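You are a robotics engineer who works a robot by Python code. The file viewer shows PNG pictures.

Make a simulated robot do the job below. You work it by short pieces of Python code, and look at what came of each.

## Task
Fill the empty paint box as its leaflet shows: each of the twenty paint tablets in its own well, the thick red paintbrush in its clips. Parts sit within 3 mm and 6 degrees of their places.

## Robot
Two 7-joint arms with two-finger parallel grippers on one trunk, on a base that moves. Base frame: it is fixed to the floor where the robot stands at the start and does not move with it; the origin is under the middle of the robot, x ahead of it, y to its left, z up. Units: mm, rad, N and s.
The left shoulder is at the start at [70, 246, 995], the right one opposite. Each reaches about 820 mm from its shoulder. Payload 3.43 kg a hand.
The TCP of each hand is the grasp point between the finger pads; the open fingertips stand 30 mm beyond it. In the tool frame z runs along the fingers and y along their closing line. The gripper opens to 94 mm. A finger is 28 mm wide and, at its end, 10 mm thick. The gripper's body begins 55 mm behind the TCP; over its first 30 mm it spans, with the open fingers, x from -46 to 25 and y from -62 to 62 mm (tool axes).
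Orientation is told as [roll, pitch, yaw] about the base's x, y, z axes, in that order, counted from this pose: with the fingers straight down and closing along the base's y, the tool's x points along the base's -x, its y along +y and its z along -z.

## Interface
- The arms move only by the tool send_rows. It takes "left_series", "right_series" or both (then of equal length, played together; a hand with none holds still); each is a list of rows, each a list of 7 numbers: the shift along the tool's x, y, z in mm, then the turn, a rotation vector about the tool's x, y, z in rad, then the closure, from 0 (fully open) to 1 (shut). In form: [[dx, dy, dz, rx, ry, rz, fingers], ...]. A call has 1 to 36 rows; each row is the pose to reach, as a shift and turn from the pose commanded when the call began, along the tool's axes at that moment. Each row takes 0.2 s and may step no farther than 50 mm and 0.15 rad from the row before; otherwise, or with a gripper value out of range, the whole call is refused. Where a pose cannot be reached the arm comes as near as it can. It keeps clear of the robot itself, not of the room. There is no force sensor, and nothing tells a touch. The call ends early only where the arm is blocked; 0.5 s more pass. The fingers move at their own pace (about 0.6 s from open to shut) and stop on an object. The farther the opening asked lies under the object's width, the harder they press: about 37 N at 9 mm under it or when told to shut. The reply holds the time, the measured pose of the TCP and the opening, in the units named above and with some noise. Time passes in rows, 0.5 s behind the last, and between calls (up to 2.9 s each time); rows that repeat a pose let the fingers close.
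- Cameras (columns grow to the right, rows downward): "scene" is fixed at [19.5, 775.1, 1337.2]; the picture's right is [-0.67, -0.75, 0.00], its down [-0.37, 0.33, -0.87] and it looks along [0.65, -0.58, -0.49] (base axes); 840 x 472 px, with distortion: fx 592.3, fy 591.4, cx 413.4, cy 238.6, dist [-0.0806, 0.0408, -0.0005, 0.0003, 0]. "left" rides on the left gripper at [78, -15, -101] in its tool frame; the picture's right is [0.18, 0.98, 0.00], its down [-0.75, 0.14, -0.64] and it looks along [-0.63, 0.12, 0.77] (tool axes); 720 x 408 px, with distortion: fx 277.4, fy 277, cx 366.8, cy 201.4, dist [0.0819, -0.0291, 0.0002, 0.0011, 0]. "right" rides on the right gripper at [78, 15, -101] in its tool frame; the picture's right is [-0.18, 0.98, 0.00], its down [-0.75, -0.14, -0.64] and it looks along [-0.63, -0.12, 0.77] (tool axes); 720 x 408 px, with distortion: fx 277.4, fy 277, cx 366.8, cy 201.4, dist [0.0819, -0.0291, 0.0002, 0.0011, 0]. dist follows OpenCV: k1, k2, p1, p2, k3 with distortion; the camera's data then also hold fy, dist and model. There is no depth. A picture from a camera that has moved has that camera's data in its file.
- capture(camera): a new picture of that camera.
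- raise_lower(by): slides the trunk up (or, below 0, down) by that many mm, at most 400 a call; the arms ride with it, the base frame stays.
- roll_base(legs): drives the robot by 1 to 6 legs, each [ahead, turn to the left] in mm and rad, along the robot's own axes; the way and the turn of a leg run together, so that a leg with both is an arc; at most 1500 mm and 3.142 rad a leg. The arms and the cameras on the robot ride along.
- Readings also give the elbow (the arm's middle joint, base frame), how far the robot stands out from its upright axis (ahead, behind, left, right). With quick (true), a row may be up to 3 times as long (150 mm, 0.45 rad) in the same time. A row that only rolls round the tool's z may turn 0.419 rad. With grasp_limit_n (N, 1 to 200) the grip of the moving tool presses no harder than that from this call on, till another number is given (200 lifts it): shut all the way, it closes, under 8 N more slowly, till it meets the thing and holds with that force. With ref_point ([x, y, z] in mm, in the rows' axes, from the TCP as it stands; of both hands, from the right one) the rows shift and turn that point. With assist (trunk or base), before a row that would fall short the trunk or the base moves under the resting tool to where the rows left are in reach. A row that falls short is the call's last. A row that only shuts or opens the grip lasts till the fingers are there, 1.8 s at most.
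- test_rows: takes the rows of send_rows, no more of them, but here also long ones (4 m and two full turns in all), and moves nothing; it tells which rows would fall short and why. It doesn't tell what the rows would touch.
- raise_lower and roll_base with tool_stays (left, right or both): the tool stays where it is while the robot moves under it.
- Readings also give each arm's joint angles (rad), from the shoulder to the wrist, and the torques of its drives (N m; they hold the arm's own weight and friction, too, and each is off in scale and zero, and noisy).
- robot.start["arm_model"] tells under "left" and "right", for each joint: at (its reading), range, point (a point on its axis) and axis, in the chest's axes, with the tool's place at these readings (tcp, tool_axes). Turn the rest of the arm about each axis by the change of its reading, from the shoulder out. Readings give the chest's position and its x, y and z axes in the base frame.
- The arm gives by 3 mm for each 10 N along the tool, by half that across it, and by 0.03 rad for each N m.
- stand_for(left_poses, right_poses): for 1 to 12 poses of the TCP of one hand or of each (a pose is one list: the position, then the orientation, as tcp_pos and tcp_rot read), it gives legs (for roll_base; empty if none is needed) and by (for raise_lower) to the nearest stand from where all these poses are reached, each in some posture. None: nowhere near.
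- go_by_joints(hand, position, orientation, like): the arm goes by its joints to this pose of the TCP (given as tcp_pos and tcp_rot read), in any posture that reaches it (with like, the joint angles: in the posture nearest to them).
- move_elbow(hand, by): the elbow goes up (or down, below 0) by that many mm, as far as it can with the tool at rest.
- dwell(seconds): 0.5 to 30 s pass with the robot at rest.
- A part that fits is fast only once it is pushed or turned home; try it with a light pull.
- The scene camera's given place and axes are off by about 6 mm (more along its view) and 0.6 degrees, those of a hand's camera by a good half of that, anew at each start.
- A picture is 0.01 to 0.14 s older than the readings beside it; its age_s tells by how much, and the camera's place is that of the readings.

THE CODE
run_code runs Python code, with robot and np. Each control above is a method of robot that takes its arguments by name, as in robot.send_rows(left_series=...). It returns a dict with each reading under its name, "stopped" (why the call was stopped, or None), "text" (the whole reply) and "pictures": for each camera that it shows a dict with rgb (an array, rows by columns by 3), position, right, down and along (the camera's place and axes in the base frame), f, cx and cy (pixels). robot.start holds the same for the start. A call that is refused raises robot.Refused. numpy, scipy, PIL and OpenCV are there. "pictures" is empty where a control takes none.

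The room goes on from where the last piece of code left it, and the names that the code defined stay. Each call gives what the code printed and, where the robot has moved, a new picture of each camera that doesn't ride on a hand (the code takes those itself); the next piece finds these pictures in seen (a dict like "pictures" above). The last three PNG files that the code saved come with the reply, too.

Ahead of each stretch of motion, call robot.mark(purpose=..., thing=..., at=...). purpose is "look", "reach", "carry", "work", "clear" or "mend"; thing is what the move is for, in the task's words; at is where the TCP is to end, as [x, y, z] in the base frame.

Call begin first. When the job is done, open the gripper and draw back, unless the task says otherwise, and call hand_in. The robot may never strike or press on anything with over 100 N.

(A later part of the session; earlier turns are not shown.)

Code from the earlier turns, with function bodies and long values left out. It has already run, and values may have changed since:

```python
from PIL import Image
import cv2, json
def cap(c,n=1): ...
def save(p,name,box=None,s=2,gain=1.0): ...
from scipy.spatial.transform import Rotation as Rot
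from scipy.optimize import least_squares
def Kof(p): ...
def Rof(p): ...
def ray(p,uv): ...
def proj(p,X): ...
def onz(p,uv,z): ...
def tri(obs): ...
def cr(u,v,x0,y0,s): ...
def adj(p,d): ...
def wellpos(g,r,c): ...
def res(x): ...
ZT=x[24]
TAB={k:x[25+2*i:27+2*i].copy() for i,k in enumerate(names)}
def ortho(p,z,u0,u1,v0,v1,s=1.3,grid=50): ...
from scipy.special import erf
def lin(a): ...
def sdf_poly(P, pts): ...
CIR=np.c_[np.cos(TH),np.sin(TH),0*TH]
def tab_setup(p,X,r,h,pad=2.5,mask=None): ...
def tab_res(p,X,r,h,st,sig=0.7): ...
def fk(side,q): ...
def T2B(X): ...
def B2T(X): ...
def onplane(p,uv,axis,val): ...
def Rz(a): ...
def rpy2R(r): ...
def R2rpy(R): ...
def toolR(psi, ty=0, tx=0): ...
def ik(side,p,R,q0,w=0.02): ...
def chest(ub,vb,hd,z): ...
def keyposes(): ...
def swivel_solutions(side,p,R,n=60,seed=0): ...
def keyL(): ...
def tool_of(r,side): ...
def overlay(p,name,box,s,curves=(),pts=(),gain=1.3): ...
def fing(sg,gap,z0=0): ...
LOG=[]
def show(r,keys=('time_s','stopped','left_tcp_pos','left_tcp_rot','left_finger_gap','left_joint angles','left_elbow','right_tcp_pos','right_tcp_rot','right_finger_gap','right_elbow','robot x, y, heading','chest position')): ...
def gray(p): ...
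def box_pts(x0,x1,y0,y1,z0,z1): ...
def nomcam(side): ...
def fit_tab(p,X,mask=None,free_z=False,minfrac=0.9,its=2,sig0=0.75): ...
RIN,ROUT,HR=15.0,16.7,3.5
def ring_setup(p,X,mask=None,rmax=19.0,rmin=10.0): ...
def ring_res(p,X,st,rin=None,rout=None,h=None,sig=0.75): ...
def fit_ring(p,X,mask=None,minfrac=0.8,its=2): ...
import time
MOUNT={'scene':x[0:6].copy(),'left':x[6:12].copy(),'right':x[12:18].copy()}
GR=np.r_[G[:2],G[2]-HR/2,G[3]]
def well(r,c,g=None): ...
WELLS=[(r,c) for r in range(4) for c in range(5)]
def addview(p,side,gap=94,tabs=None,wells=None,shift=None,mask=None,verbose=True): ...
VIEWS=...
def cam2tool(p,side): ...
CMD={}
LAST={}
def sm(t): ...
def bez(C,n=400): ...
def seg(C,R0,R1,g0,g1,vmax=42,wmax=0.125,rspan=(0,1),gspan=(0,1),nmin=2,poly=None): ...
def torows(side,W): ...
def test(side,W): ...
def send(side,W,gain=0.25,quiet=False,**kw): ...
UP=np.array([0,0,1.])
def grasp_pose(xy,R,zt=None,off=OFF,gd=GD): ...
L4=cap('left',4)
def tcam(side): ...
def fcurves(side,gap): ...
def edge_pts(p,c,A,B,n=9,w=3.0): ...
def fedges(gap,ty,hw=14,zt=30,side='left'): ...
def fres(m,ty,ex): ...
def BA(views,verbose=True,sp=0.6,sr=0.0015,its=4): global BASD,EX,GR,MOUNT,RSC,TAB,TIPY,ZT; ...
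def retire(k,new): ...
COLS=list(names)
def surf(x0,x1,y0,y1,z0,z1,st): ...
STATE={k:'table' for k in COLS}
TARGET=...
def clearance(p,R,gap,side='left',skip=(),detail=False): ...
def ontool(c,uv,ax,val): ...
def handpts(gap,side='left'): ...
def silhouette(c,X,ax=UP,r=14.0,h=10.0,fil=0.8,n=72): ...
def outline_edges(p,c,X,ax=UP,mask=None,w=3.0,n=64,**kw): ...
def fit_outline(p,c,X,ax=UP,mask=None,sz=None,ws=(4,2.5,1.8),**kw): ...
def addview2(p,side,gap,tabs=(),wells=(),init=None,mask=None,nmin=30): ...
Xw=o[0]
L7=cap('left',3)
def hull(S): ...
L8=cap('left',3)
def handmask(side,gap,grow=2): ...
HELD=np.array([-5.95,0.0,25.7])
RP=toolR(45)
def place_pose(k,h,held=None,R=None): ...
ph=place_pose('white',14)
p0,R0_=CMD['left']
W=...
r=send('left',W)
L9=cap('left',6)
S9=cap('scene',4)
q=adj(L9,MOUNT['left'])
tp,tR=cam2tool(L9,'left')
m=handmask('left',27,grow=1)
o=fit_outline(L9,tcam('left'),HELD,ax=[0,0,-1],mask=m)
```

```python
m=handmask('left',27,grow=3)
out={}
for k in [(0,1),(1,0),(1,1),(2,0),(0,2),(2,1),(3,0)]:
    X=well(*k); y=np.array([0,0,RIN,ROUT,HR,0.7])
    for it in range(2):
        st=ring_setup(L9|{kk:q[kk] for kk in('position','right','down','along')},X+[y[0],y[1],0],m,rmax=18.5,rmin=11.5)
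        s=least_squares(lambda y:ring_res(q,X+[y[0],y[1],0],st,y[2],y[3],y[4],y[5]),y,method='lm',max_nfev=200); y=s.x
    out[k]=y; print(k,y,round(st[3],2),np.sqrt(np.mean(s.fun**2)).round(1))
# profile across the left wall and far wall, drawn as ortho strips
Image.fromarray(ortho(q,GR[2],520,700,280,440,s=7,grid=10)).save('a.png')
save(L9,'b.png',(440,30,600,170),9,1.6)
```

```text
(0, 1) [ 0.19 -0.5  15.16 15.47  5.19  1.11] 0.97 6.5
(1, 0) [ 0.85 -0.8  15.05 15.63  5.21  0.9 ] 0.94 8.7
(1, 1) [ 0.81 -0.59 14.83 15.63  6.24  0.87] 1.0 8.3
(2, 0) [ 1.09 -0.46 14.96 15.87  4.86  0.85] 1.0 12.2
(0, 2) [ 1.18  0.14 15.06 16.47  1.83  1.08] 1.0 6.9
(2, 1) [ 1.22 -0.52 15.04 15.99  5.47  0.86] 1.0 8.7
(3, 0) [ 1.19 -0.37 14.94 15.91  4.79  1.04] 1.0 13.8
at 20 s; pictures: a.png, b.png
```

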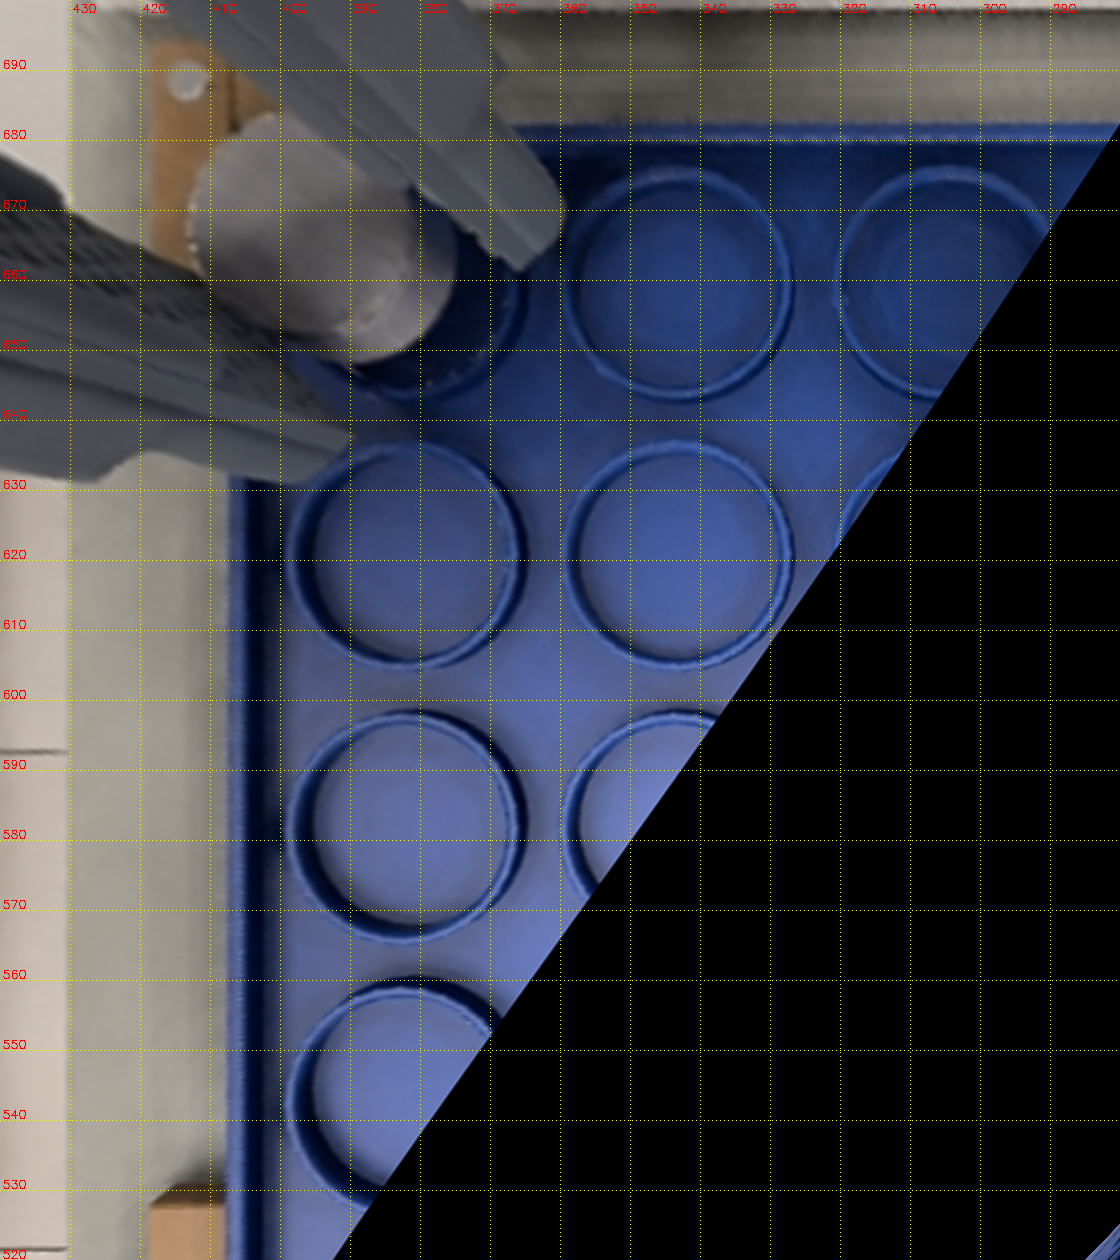

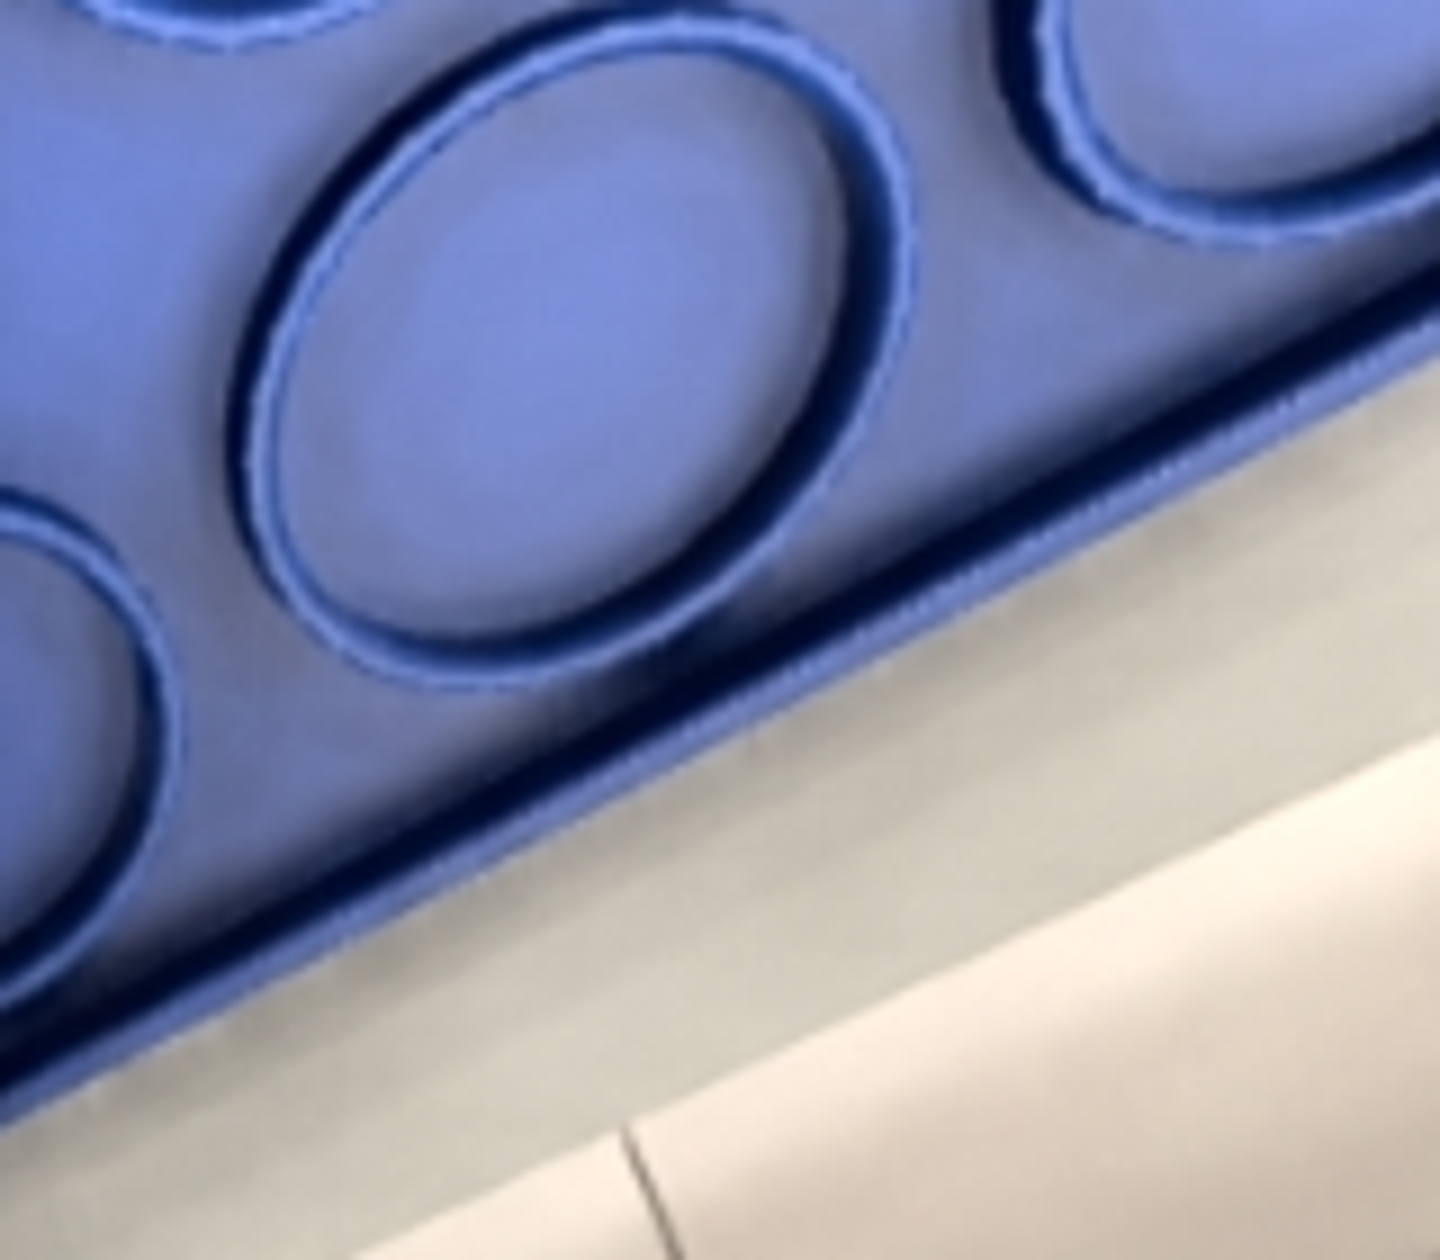

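```python
RPAR=np.array([14.4,15.2,16.0,4.0,0.8,0.75])  # rin, rc, rout, h, chamfer depth, blur
def grid_setup(p,c,ks,mask,minfrac=0.45,rmax=18.3,rmin=12.0):
    H,Wd=p['rgb'].shape[:2]; out=[]
    for k in ks:
        X=well(*k); cc=(X-c['position'])@Rof(c).T
        if cc[2]<40 or abs(cc[0]/cc[2])>1.35 or abs(cc[1]/cc[2])>0.85: continue
        A=proj(c,np.r_[X+CIR*rmax,X+CIR*rmax+[0,0,4]])
        x0,y0=np.floor(A.min(0)).astype(int); x1,y1=np.ceil(A.max(0)).astype(int)
        if x1-x0>200 or y1-y0>200: continue
        xs,ys=np.meshgrid(np.arange(x0,x1+1),np.arange(y0,y1+1)); pts=np.c_[xs.ravel(),ys.ravel()]
        kk=(sdf_poly(A,pts.astype(float))>0)&(sdf_poly(proj(c,X+CIR*rmin+[0,0,2]),pts.astype(float))<0); pts=pts[kk]; n0=len(pts)
        pts=pts[(pts[:,0]>=1)&(pts[:,0]<Wd-1)&(pts[:,1]>=1)&(pts[:,1]<H-1)]
        pts=pts[mask[pts[:,1],pts[:,0]]]
        if len(pts)<minfrac*n0: continue
        col=p['rgb'][pts[:,1],pts[:,0]]; pts=pts.astype(float)
        dc=ray(c,pts)@Rof(c).T; q0=onz(c,pts,X[2]+2); Jx=(onz(c,pts+[1,0],X[2]+2)-q0)[:,:2]; Jy=(onz(c,pts+[0,1],X[2]+2)-q0)[:,:2]
        out.append(dict(k=k,X=X,dc=dc,Jx=Jx,Jy=Jy,y=np.log(col[:,2]+0.5*col[:,1]+25)*100,frac=len(pts)/n0,pts=pts))
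    return out
def one_ring(c,g,rp,dX=(0,0,0),sigmul=1,want=False):
    rin,rc,rout,h,ch,sig=rp; X=g['X']+dX; d=g['dc']@Rof(c); o=c['position']-X; sl=d[:,:2]/d[:,2:]
    Q=lambda z:o[:2]+sl*(z-o[2])
    def sd(q,R):
        r=np.linalg.norm(q,axis=1); u=q/r[:,None]; return (R-r)/np.hypot((u*g['Jx']).sum(1),(u*g['Jy']).sum(1))
    q0,qh,qc=Q(0),Q(h),Q(h-ch); e=qh-q0; t=np.clip(-(q0*e).sum(1)/(e*e).sum(1),0,1)
    E=lambda s:0.5+0.5*erf(s/(sig*sigmul)/1.414)
    dC=sd(qh,rc); dD=np.minimum(dC,sd(qc,rin)); dE=np.minimum(dD,sd(q0,rin))
    a,b,cc,dd,ee=E(sd(q0+t[:,None]*e,rout)),E(sd(qh,rout)),E(dC),E(dD),E(dE)
    r0=np.linalg.norm(q0,axis=1); u=qh/np.linalg.norm(qh,axis=1)[:,None]; ux,uy=u.T
    ao_o=np.exp(-np.clip(r0-rout,0,None)/1.5); ao_i=np.exp(-np.clip(rin-r0,0,None)/1.5)
    B=np.c_[np.ones(len(a)),ux,uy,ux*uy,ux*ux-uy*uy,(1-a)*ao_o,a-b,(a-b)*ux,(a-b)*uy,b-cc,cc-dd,(cc-dd)*ux,(cc-dd)*uy,dd-ee,(dd-ee)*ux,(dd-ee)*uy,ee,ee*ao_i]
    k=np.linalg.solve(B.T@B+3e-2*np.diag([1e-6]+[1]*(B.shape[1]-1)),B.T@g['y']); res=B@k-g['y']
    return (res,k) if want else res
def fit_grid(p,c,ks,mask,free_ring=False,sp=2.0,sr=0.003,verbose=False,minfrac=0.45):
    global RPAR
    d=np.zeros(6); rp=RPAR.copy(); SC_=np.array([1,1,1,1e-2,1e-2,1e-2])
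    for it,sm_ in enumerate((2.0,1.0)):
        gs=grid_setup(p,adj(c,d),ks,mask,minfrac)
        if not gs: return None
        sg=[np.std(one_ring(adj(c,d),g,rp,sigmul=sm_))*6 for g in gs]
        fr=free_ring and it==1
        def f(y):
            cc=adj(c,y[:6]*SC_); r_=y[6:] if fr else rp
            return np.concatenate([one_ring(cc,g,r_,sigmul=sm_)/s for g,s in zip(gs,sg)]+[y[:3]/sp,y[3:6]*1e-2/sr])
        s=least_squares(f,np.r_[d/SC_,rp] if fr else d/SC_,method='lm',max_nfev=150 if fr else 50,xtol=1e-4,ftol=1e-5); d=s.x[:6]*SC_
        if fr: rp=s.x[6:]
    c2=adj(c,d)
    if verbose:
        for g in gs:
            s1=least_squares(lambda y:one_ring(c2,g,rp,(y[0],y[1],0)),np.zeros(2),method='lm'); print(g['k'],round(g['frac'],2),s1.x,np.std(s1.fun).round(1))
    return c2,d,rp,gs
def occl_mask(c,mask,held=None,tcam_=None):
    m=np.zeros(mask.shape,np.uint8)
    for k in COLS:
        if STATE[k]=='box':
            X=well(*TARGET[k])+10*UP; cc=(X-c['position'])@Rof(c).T
            if cc[2]>40 and abs(cc[0]/cc[2])<1.5 and abs(cc[1]/cc[2])<1.0: cv2.fillConvexPoly(m,np.round(hull(silhouette(c,X,r=14.5,h=7))).astype(np.int32),1)
    if held is not None: cv2.fillConvexPoly(m,np.round(hull(silhouette(tcam('left'),held,[0,0,-1]))).astype(np.int32),1)
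    return mask&(cv2.dilate(m,np.ones((5,5),np.uint8))==0)
t0=time.time()
mm=occl_mask(q,handmask('left',27,grow=2),HELD)
c2,d,rp,gs=fit_grid(L9,q,WELLS[1:],mm,free_ring=True,verbose=True); print(d*[1,1,1,1e3,1e3,1e3],rp,time.time()-t0)
print(c2['position']-q['position'])
cv=[]
for k in WELLS[:12]:
    X=well(*k); cv+= [proj(c2,X+CIR*rp[1]+rp[3]*UP),proj(c2,X+CIR*rp[2]+rp[3]*UP)]
overlay(L9,'a.png',(340,0,560,170),7,cv,gain=1.6)
for fil in (0.05,0.3,0.8):
    o=fit_outline(L9,tcam('left'),HELD,ax=[0,0,-1],mask=handmask('left',27,grow=1),sz=5,fil=fil); print(fil,o[:3])
    o=fit_outline(L7,adj(L7,MOUNT['left']),Xw,mask=handmask('left',35,grow=1),sz=5,fil=fil); print(fil,o[:3])
    o=fit_outline(L4,VIEWS[7]['cam'],np.r_[TAB['violet'],ZT],sz=8,fil=fil); print(fil,o[:3])
```

```text
(0, 1) 0.97 [-0.07 -0.03] 7.5
(0, 2) 0.59 [-0.03  0.05] 6.5
(1, 0) 0.94 [ 0.01 -0.03] 11.0
(1, 1) 0.98 [0.09 0.02] 6.6
(2, 0) 1.0 [-0.   -0.02] 11.0
(3, 0) 0.53 [-0.03  0.02] 10.9
[ 1.32  0.08 -0.37 -0.55  3.61  1.31] [14.47 14.99 16.11  4.2   0.72  0.87] 3.319239377975464
[-1.32  0.16  0.33]
0.05 (array([-6.01,  0.01, 25.13]), 0.0994066148370365, 33)
0.05 (array([666.21,  50.53, 789.66]), 0.11653359519891637, 55)
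0.05 (array([646.84,  85.64, 789.59]), 0.06396629928678976, 64)
0.3 (array([-5.45, -0.12, 24.25]), 0.1042930627520775, 33)
0.3 (array([666.73,  50.43, 790.47]), 0.11475938243635397, 55)
0.3 (array([647.14,  84.99, 790.71]), 0.058296320554447334, 64)
0.8 (array([-4.34, -0.4 , 22.53]), 0.14945775993826338, 34)
0.8 (array([667.76,  50.26, 792.05]), 0.13564157953850042, 54)
0.8 (array([647.76,  83.68, 793.01]), 0.0845472612426903, 64)
at 20 s; pictures: a.png
```

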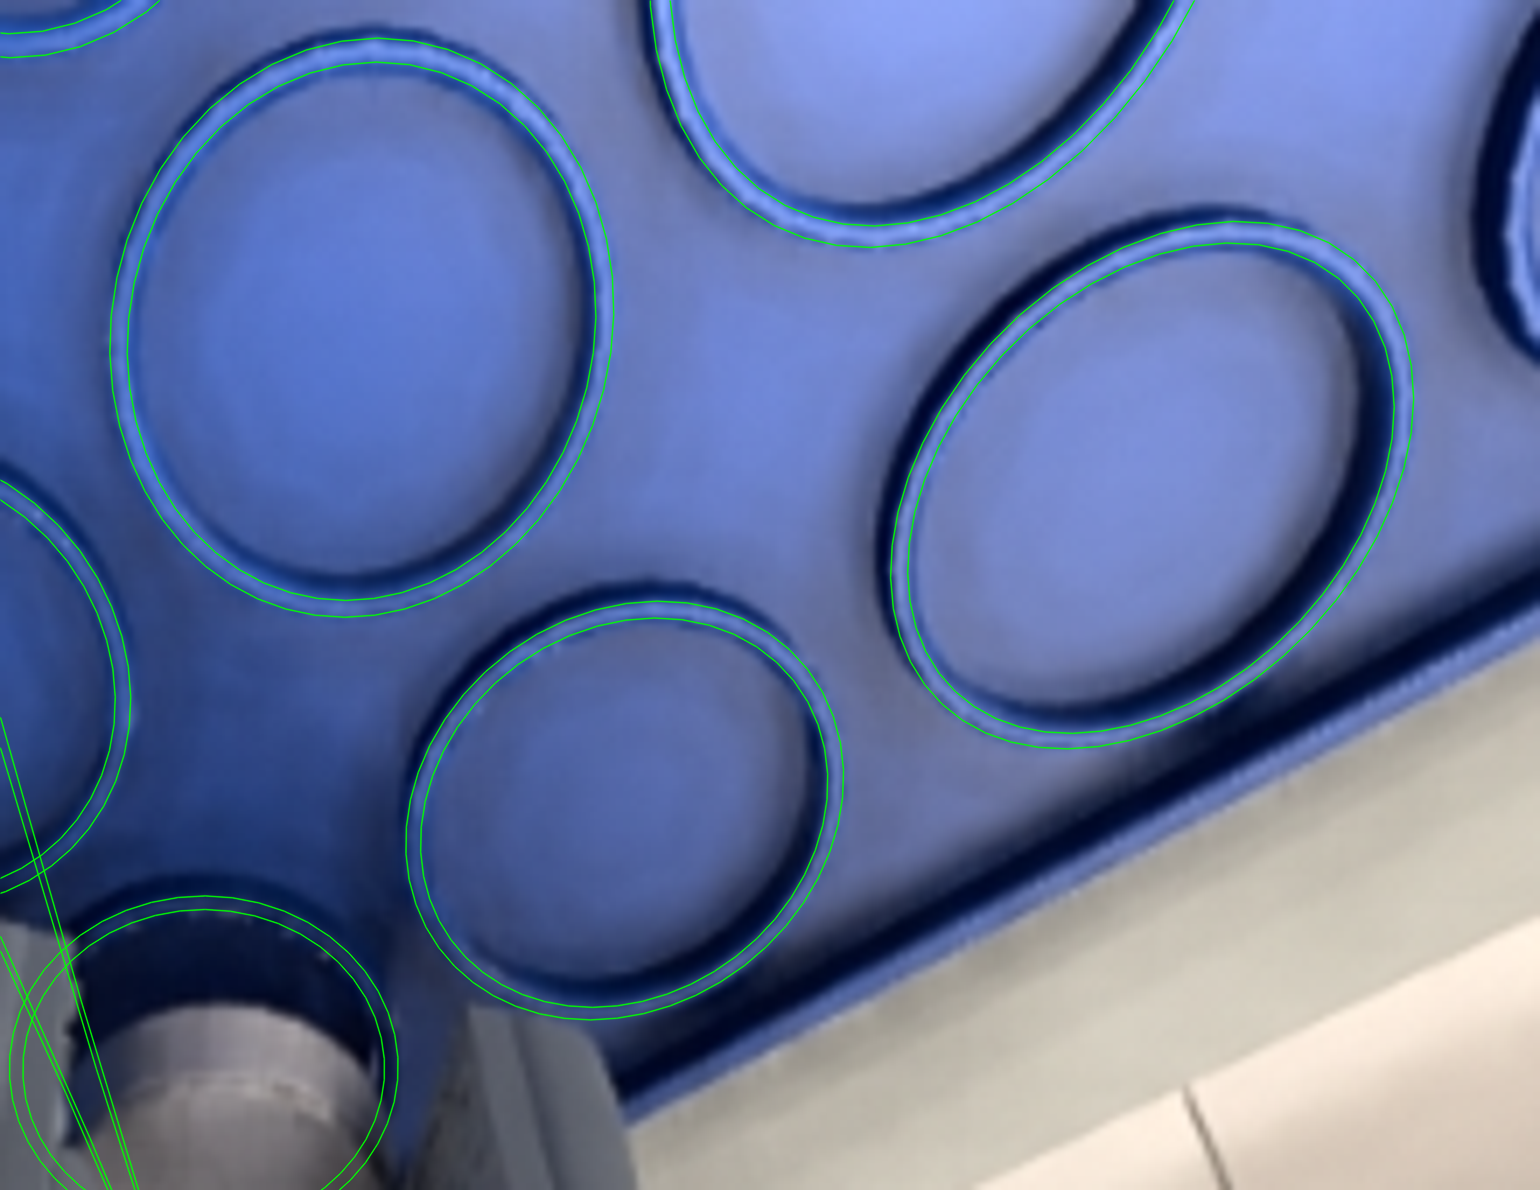

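```python
RPAR=rp.copy(); HR=4.2
silhouette.__defaults__=(UP,14.0,10.0,0.2,72)
def tool_from_cam(c,side='left'):
    t=tcam(side); R=Rof(c).T@Rof(t); return c['position']-R@t['position'],R
ZN=np.array([0,0,-1.])
def measure_place(k,n=2,pic=None,refit=True):
    global HELD
    p=cap('left',n); q=adj(p,MOUNT['left']); gap=LAST['left']['left_finger_gap']
    o=fit_outline(p,tcam('left'),HELD,ax=ZN,mask=handmask('left',gap,grow=1),ws=(3,2,1.6)); 
    oz=fit_outline(p,tcam('left'),o[0],ax=ZN,mask=handmask('left',gap,grow=1),ws=(1.6,),sz=3)
    if refit: HELD=o[0]
    mm=occl_mask(q,handmask('left',gap,grow=2),HELD)
    ks=[TARGET[j] for j in COLS if STATE[j]!='box']
    c2,d,_,gs=fit_grid(p,q,ks,mm,minfrac=0.4)
    tp,tR=tool_from_cam(c2); bot=tp+tR@(HELD+[0,0,10]); e=bot-well(*TARGET[k])
    tp0,_=cam2tool(p,'left')
    print(f'  held {o[0]} (free {oz[0]}) med {o[1]:.2f} n {o[2]} rings {len(gs)} camfix {c2["position"]-q["position"]} {d[3:]*1e3} | err(base) {e} tilt {(tR@[0,0,1])[:2]*1e3}')
    if pic:
        X=well(*TARGET[k]); cv=[hull(silhouette(tcam('left'),HELD,ZN))]+[proj(c2,well(*g['k'])+CIR*RPAR[1]+RPAR[3]*UP) for g in gs]+[proj(c2,X+CIR*RPAR[1]+RPAR[3]*UP)]
        overlay(p,pic,(280,70,470,215),6,cv,gain=1.6)
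    return e,p,c2
HELD=np.array([-6.0,0,25.4])
e,p,c2=measure_place('white')
p0,R0_=CMD['left']
t1=p0-e+6.5*UP
r=send('left',seg([p0,p0-e*[1,1,0]-2*UP,t1],R0_,R0_,19,19,vmax=6,nmin=2),gain=0)
e,p,c2=measure_place('white',pic='a.png')
```

```text
held [-6.12  0.07 25.4 ] (free [-5.7  -0.06 24.65]) med 0.13 n 33 rings 6 camfix [-1.36  0.13  0.35] [-0.29  3.75  1.41] | err(base) [-0.56  2.09 14.14] tilt [ 4.93 -4.55]
t=20.5 n=2 T=[654.03 375.43 825.4 ] dp=[-0.06  0.58 -0.73] dr=[-1.46  0.41  0.3 ] gap=26.6 q=[ 2.41  1.79  0.41  1.72  0.92  1.5  -2.46] elb=[ 342.  453. 1121.] chz=1179.8
  held [-6.16  0.15 25.4 ] (free [-5.75 -0.01 24.74]) med 0.12 n 33 rings 6 camfix [-0.56  0.08  1.56] [-2.2   2.38  3.81] | err(base) [-0.68 -0.81  6.97] tilt [ 3.61 -3.97]
at 20 s; pictures: scene, a.png
```

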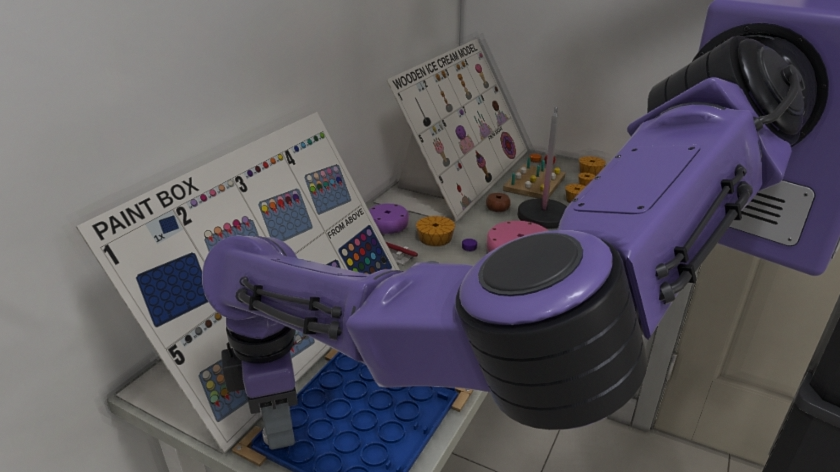

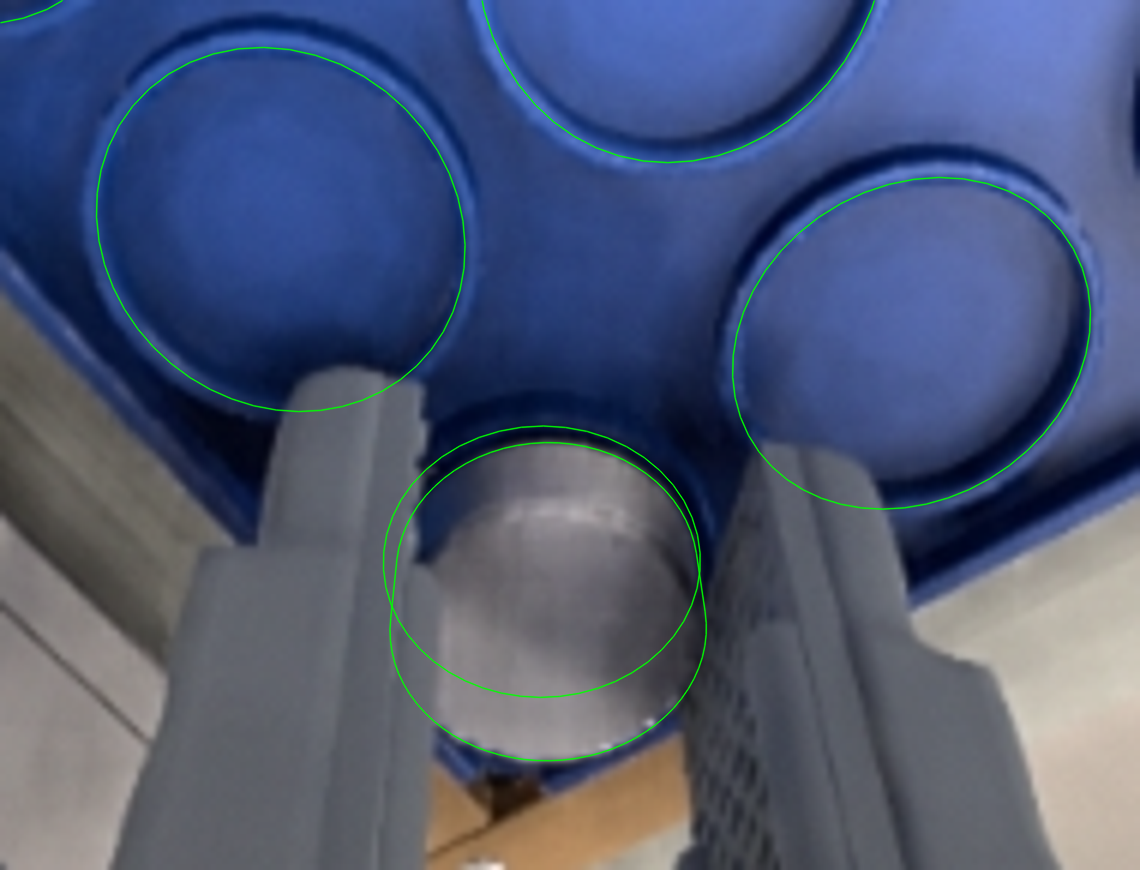

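```python
p0,R0_=CMD['left']
W=[(p0-e*[1,1,0]-1.2*UP,R0_,19),(p0-e*[1,1,0]-3.8*UP,R0_,19),(p0-e-0.6*UP,R0_,19)]
r=send('left',W,gain=0)
e,p,c2=measure_place('white',pic='a.png'); print(r['left_joint torques'],LOG[-2]['left_joint torques'])
```

```text
t=21.3 n=3 T=[654.25 374.29 818.8 ] dp=[-0.14 -1.23  0.24] dr=[ 0.35 -0.44  2.3 ] gap=26.6 q=[ 2.43  1.77  0.36  1.72  0.93  1.47 -2.44] elb=[ 349.  452. 1124.] chz=1179.9
  held [-6.58 -0.01 25.4 ] (free [-8.42  0.66 27.97]) med 0.41 n 34 rings 6 camfix [-0.6   2.03  2.65] [-2.7  -0.09  3.58] | err(base) [ 0.06 -0.2   1.45] tilt [ 4.14 -4.23]
[5.15, -10.28, 6.97, 1.55, 0.15, -0.06, 0.02] [6.76, -10.47, 7.93, 1.1, 0.1, -0.02, 0.0]
at 21 s; pictures: scene, a.png
```

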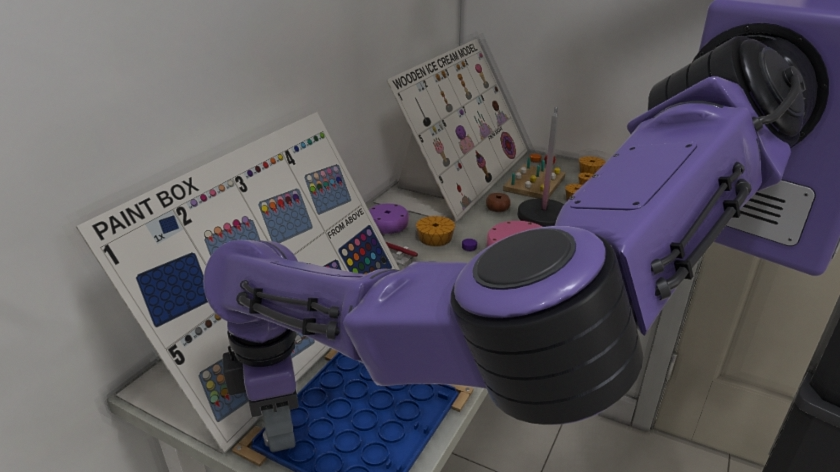

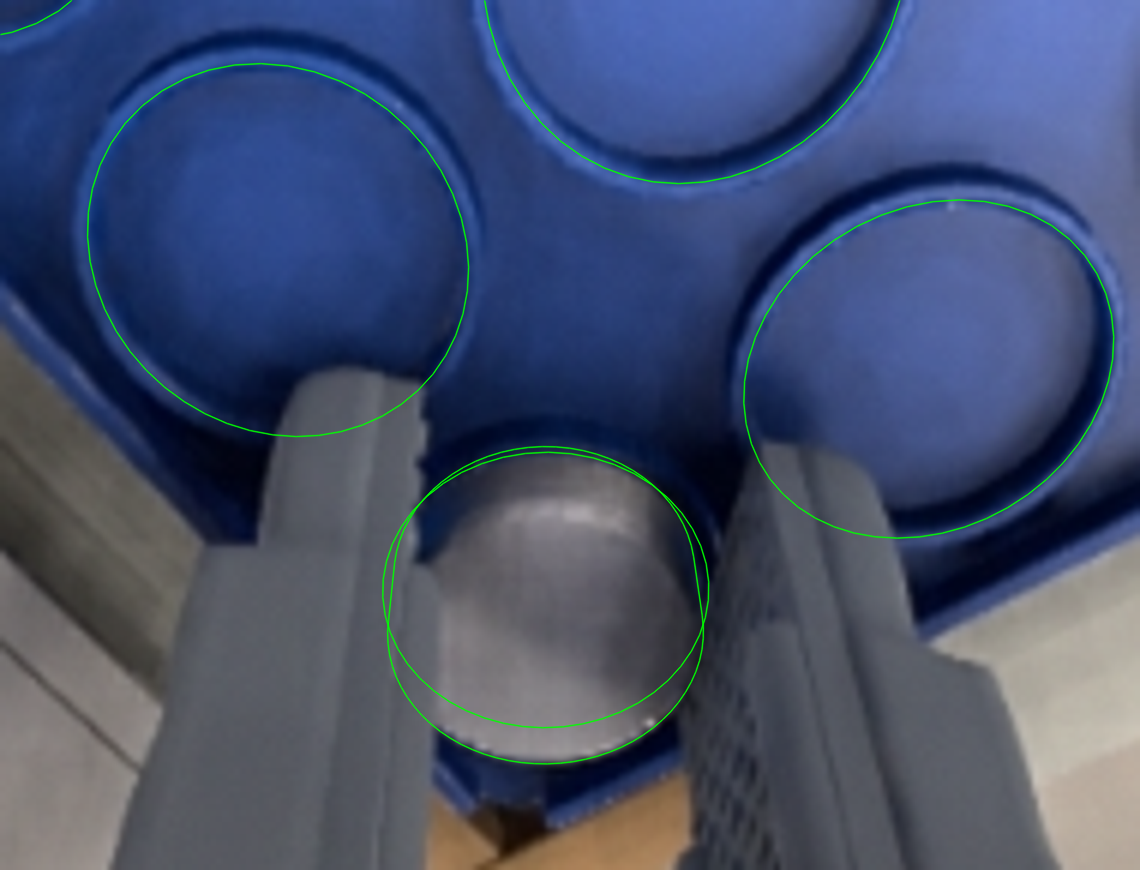

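```python
HELD=np.array([-6.14,0.1,25.4])
def jac(side,qj):
    t,R,pts=fk(side,qj); J=np.zeros((3,7))
    for i in range(7):
        d=np.array(qj,float); d[i]+=1e-5; J[:,i]=(fk(side,d)[0]-t)/1e-5/1000
    return J
def force(r,r0,side='left'):
    J=jac(side,r[side+'_joint angles']); dt=np.array(r[side+'_joint torques'])-np.array(r0[side+'_joint torques'])
    return np.linalg.lstsq(J.T,-dt,rcond=None)[0]
def measure_seat(k,n=2):
    p=cap('left',n); q=adj(p,MOUNT['left']); gap=LAST['left']['left_finger_gap']
    mm=occl_mask(q,handmask('left',gap,grow=2),HELD)
    c2,d,_,gs=fit_grid(p,q,[TARGET[j] for j in COLS if STATE[j]!='box' and j!=k],mm,minfrac=0.4)
    tp,tR=tool_from_cam(c2); e=tp+tR@(HELD+[0,0,10])-well(*TARGET[k]); print('  seat err',e,'camfix',c2['position']-q['position'])
    return e,p,c2
rfree=LOG[-2]; print('force',force(LOG[-1],rfree)); pA=p
robot.mark(purpose='work',thing='white paint tablet',at=list(map(float,place_pose('white',0))))
p0,R0_=CMD['left']
r=send('left',[(p0-1.5*UP,R0_,19),(p0-3*UP,R0_,19)],gain=0); print('force',force(r,rfree),r['left_joint torques'])
e,p,c2=measure_seat('white'); pB=p
save(np.hstack([pA['rgb'][125:210,330:420],pB['rgb'][125:210,330:420]]),'a.png',None,8,1.8)
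```

```text
force [1.39 1.01 1.73]
t=22.0 n=2 T=[654.25 374.29 818.7 ] dp=[-0.14 -1.23  3.14] dr=[-0.93 -3.15  1.3 ] gap=26.6 q=[ 2.43  1.77  0.35  1.71  0.94  1.46 -2.44] elb=[ 347.  451. 1124.] chz=1179.5
force [-0.1  -0.74  7.52] [4.42, -9.59, 5.11, 0.37, 0.13, -0.19, 0.04]
  seat err [-0.12 -0.61  1.37] camfix [-0.53  1.99  2.66]
at 22 s; pictures: scene, a.png
```

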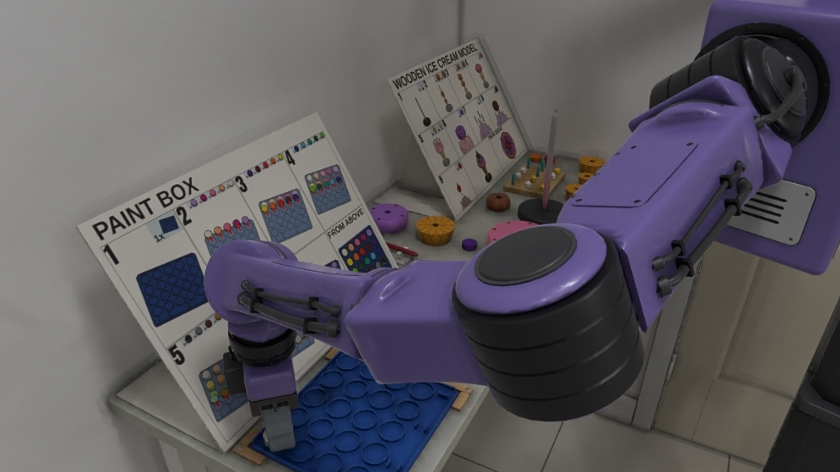

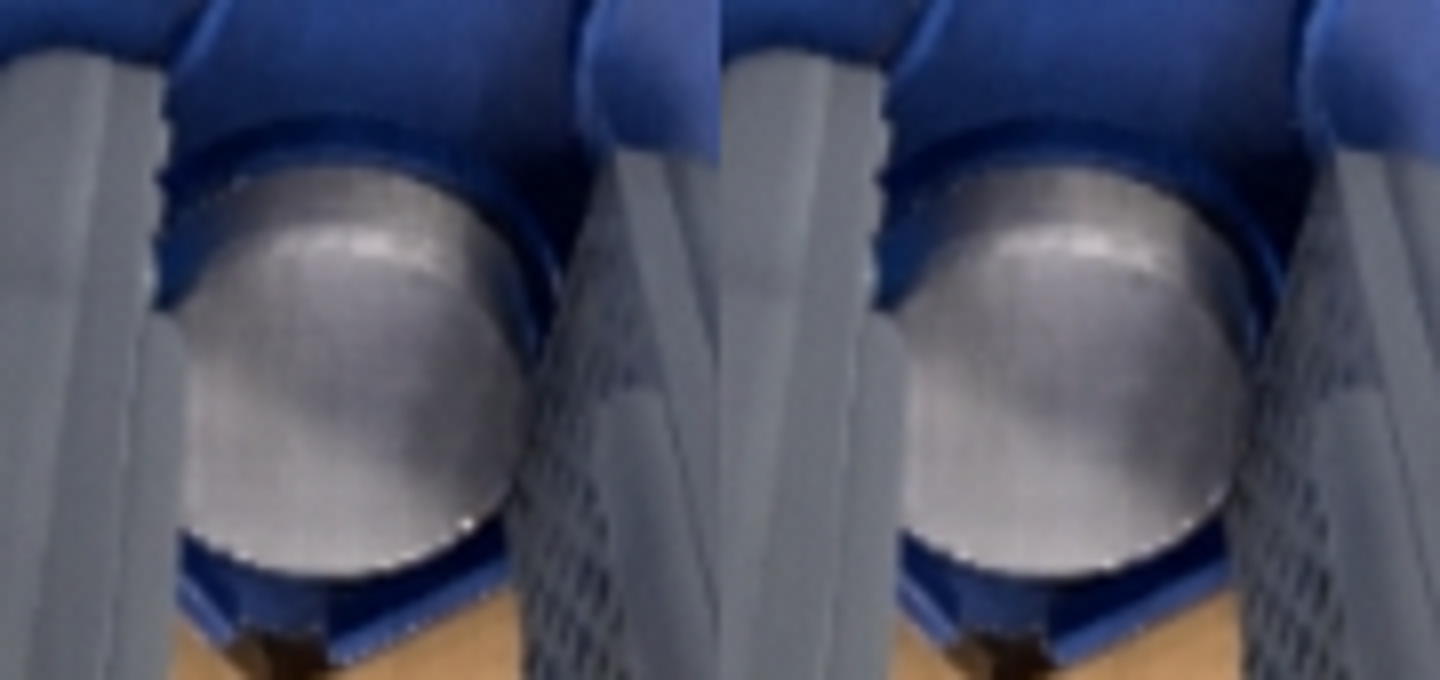

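```python
p0,R0_=CMD['left']; zc=p0[2]
r=send('left',[(p0+3*UP,R0_,19),(p0+6*UP,R0_,19)],gain=0); print('force',force(r,rfree),r['left_joint torques'])
e,p,c2=measure_seat('white'); pC=p
save(np.hstack([pB['rgb'][125:210,330:420],pC['rgb'][125:210,330:420]]),'a.png',None,8,1.8)
```

```text
t=22.8 n=2 T=[652.27 374.68 821.  ] dp=[-2.14 -1.53 -0.56] dr=[-1.41 -1.82 -1.7 ] gap=26.6 q=[ 2.42  1.78  0.38  1.72  0.93  1.47 -2.45] elb=[ 346.  451. 1124.] chz=1179.7
force [ 2.29 -0.03 -3.35] [6.74, -11.42, 8.13, 1.17, 0.23, 0.19, -0.04]
  seat err [-0.32 -0.61  1.95] camfix [-1.46  2.05  1.56]
at 23 s; pictures: scene, a.png
```

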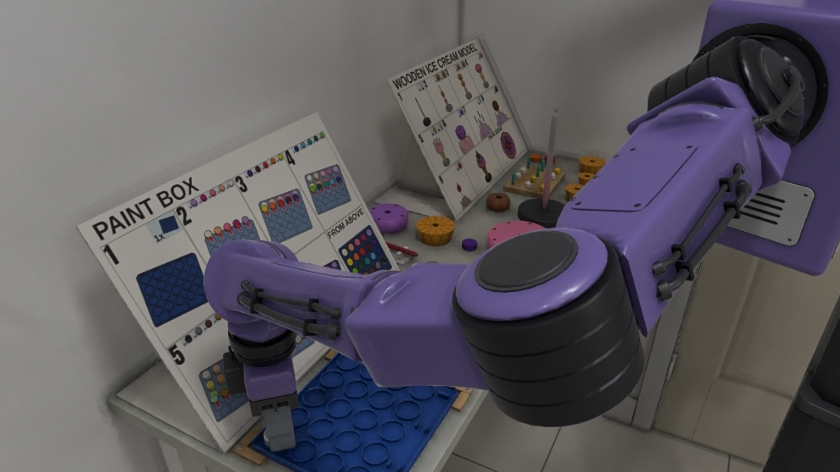

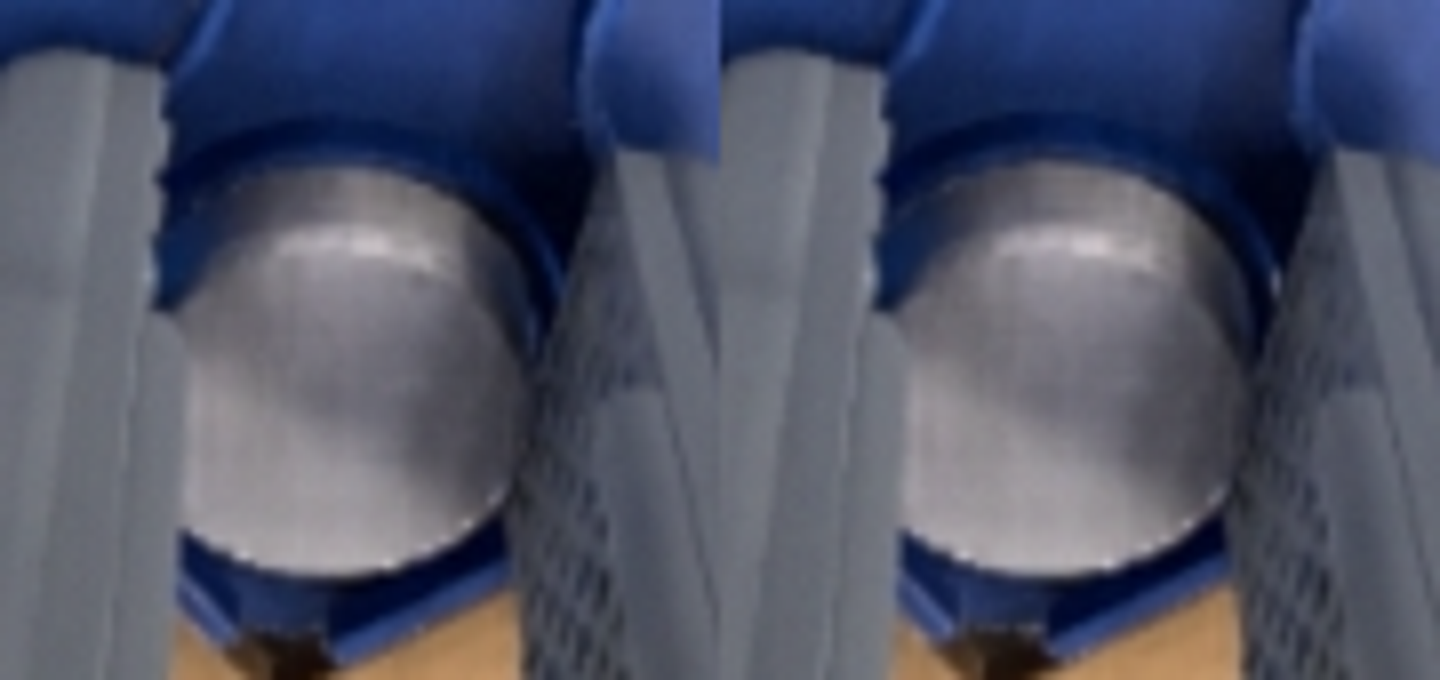

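```python
p0,R0_=CMD['left']
r=send('left',[(p0-3*UP,R0_,19),(p0-6*UP,R0_,19),(p0-9*UP,R0_,19)],gain=0); print('force',force(r,rfree),r['left_joint torques'])
CMD['left']=[p0-9*UP,R0_]
e,p,c2=measure_seat('white'); pD=p
save(np.hstack([pB['rgb'][125:210,330:420],pD['rgb'][125:210,330:420]]),'a.png',None,8,1.8)
```

```text
!! time_s: 23.7
left_tcp_pos: [488.2, 574.3, 818.8]
left_tcp_rot: [0.0, -0.004, 1.133]
left_finger_gap: 26.8
left_joint angles: [2.442, 1.758, 0.33, 1.703, 0.953, 1.443, -2.435]
left_joint torques: [3.62, -8.9, 4.85, 0.77, 0.07, -0.68, -0.06]
left_elbow: [174.7, 542.3, 1129.4]
right_tcp_pos: [553.2, -150.2, 1234.2]
right_tcp_rot: [0.003, -0.003, 0.087]
right_finger_gap: 94.0
right_joint angles: [2.96, 0.691, 0.73, 1.96, -0.031, -1.871, 1.395]
right_joint torques: [10.86, -2.08, 5.06, -6.77, -0.08, 0.13, -0.05]
right_elbow: [332.9, -395.5, 1407.2]
left joints allow a turn about the tool's z of: [0.524, -6.109]
trunk travel left (down, up): [-760.0, 80.0]
robot x, y, heading: [158.4, 10.6, 0.085]
stands out: [431.0, 272.0, 605.0, 496.0]
chest position: [158.1, 4.5, 1180.5]
chest axes: [[0.9964, 0.0846, 0.0017], [-0.0846, 0.9964, 0.0017], [-0.0015, -0.0018, 1.0]]
t=23.7 n=3 T=[653.74 375.22 818.8 ] dp=[-0.94 -0.53  6.24] dr=[ 4.39 -1.23  2.3 ] gap=26.8 q=[ 2.44  1.76  0.33  1.7   0.95  1.44 -2.44] elb=[ 348.  451. 1129.] chz=1180.5
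force [-2.36 -0.04 11.49] [3.62, -8.9, 4.85, 0.77, 0.07, -0.68, -0.06]
  seat err [ 0.38 -0.23  0.2 ] camfix [-0.18  1.98  1.39]
at 24 s; pictures: scene, a.png
```

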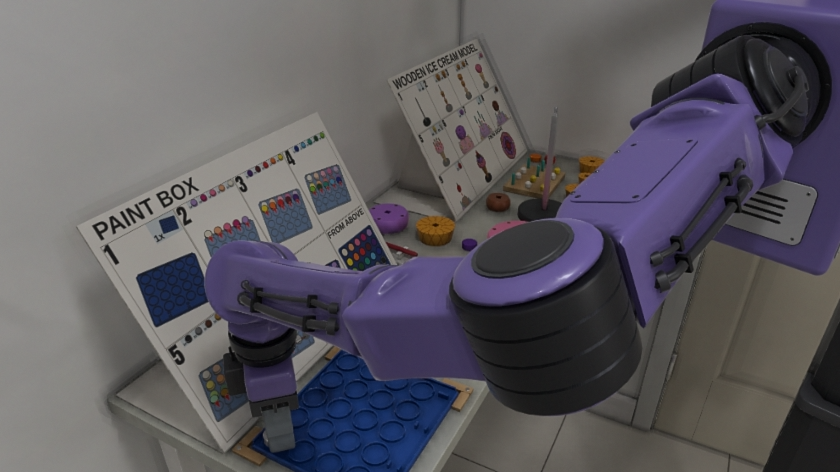

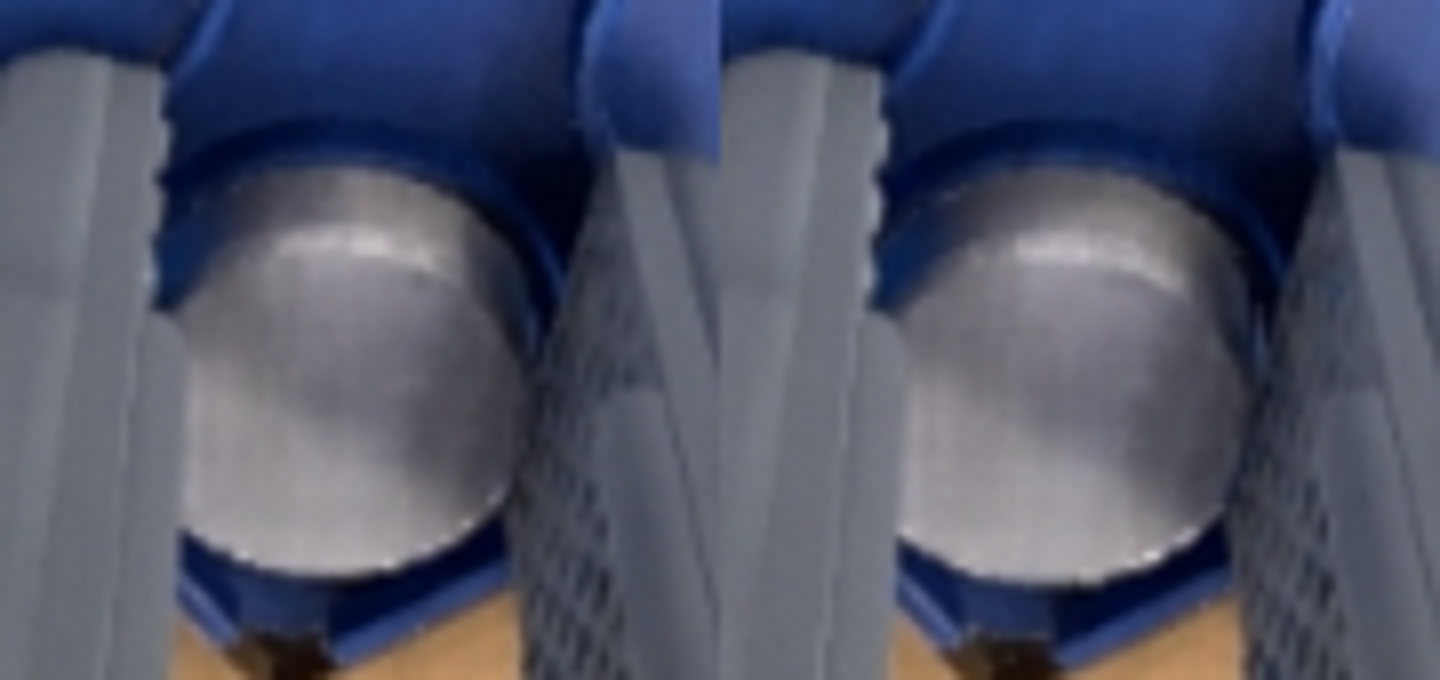

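```python
p0,R0_=CMD['left']
r=send('left',[(p0+4*UP,R0_,19),(p0+8*UP,R0_,19),(p0+10.5*UP,R0_,19)],gain=0); print('force',force(r,rfree),r['left_joint torques'])
e,p,c2=measure_seat('white'); pE=p
save(np.hstack([pD['rgb'][125:210,330:420],pE['rgb'][125:210,330:420]]),'a.png',None,8,1.8)
S10=cap('scene',4); save(np.hstack([S9['rgb'][400:472,225:330],S10['rgb'][400:472,225:330]]),'b.png',None,7,1.6)
```

```text
t=24.7 n=3 T=[656.03 373.01 823.  ] dp=[ 1.96 -1.83 -0.06] dr=[-2.74 -2.3  -1.7 ] gap=26.7 q=[ 2.42  1.77  0.38  1.72  0.94  1.47 -2.45] elb=[ 350.  452. 1128.] chz=1179.6
force [ 2.61  0.19 -2.67] [6.09, -11.51, 7.86, 1.4, 0.03, 0.1, 0.04]
  seat err [ 0.73 -1.02  4.65] camfix [-1.45  1.55  1.11]
at 25 s; pictures: scene, a.png, b.png
```

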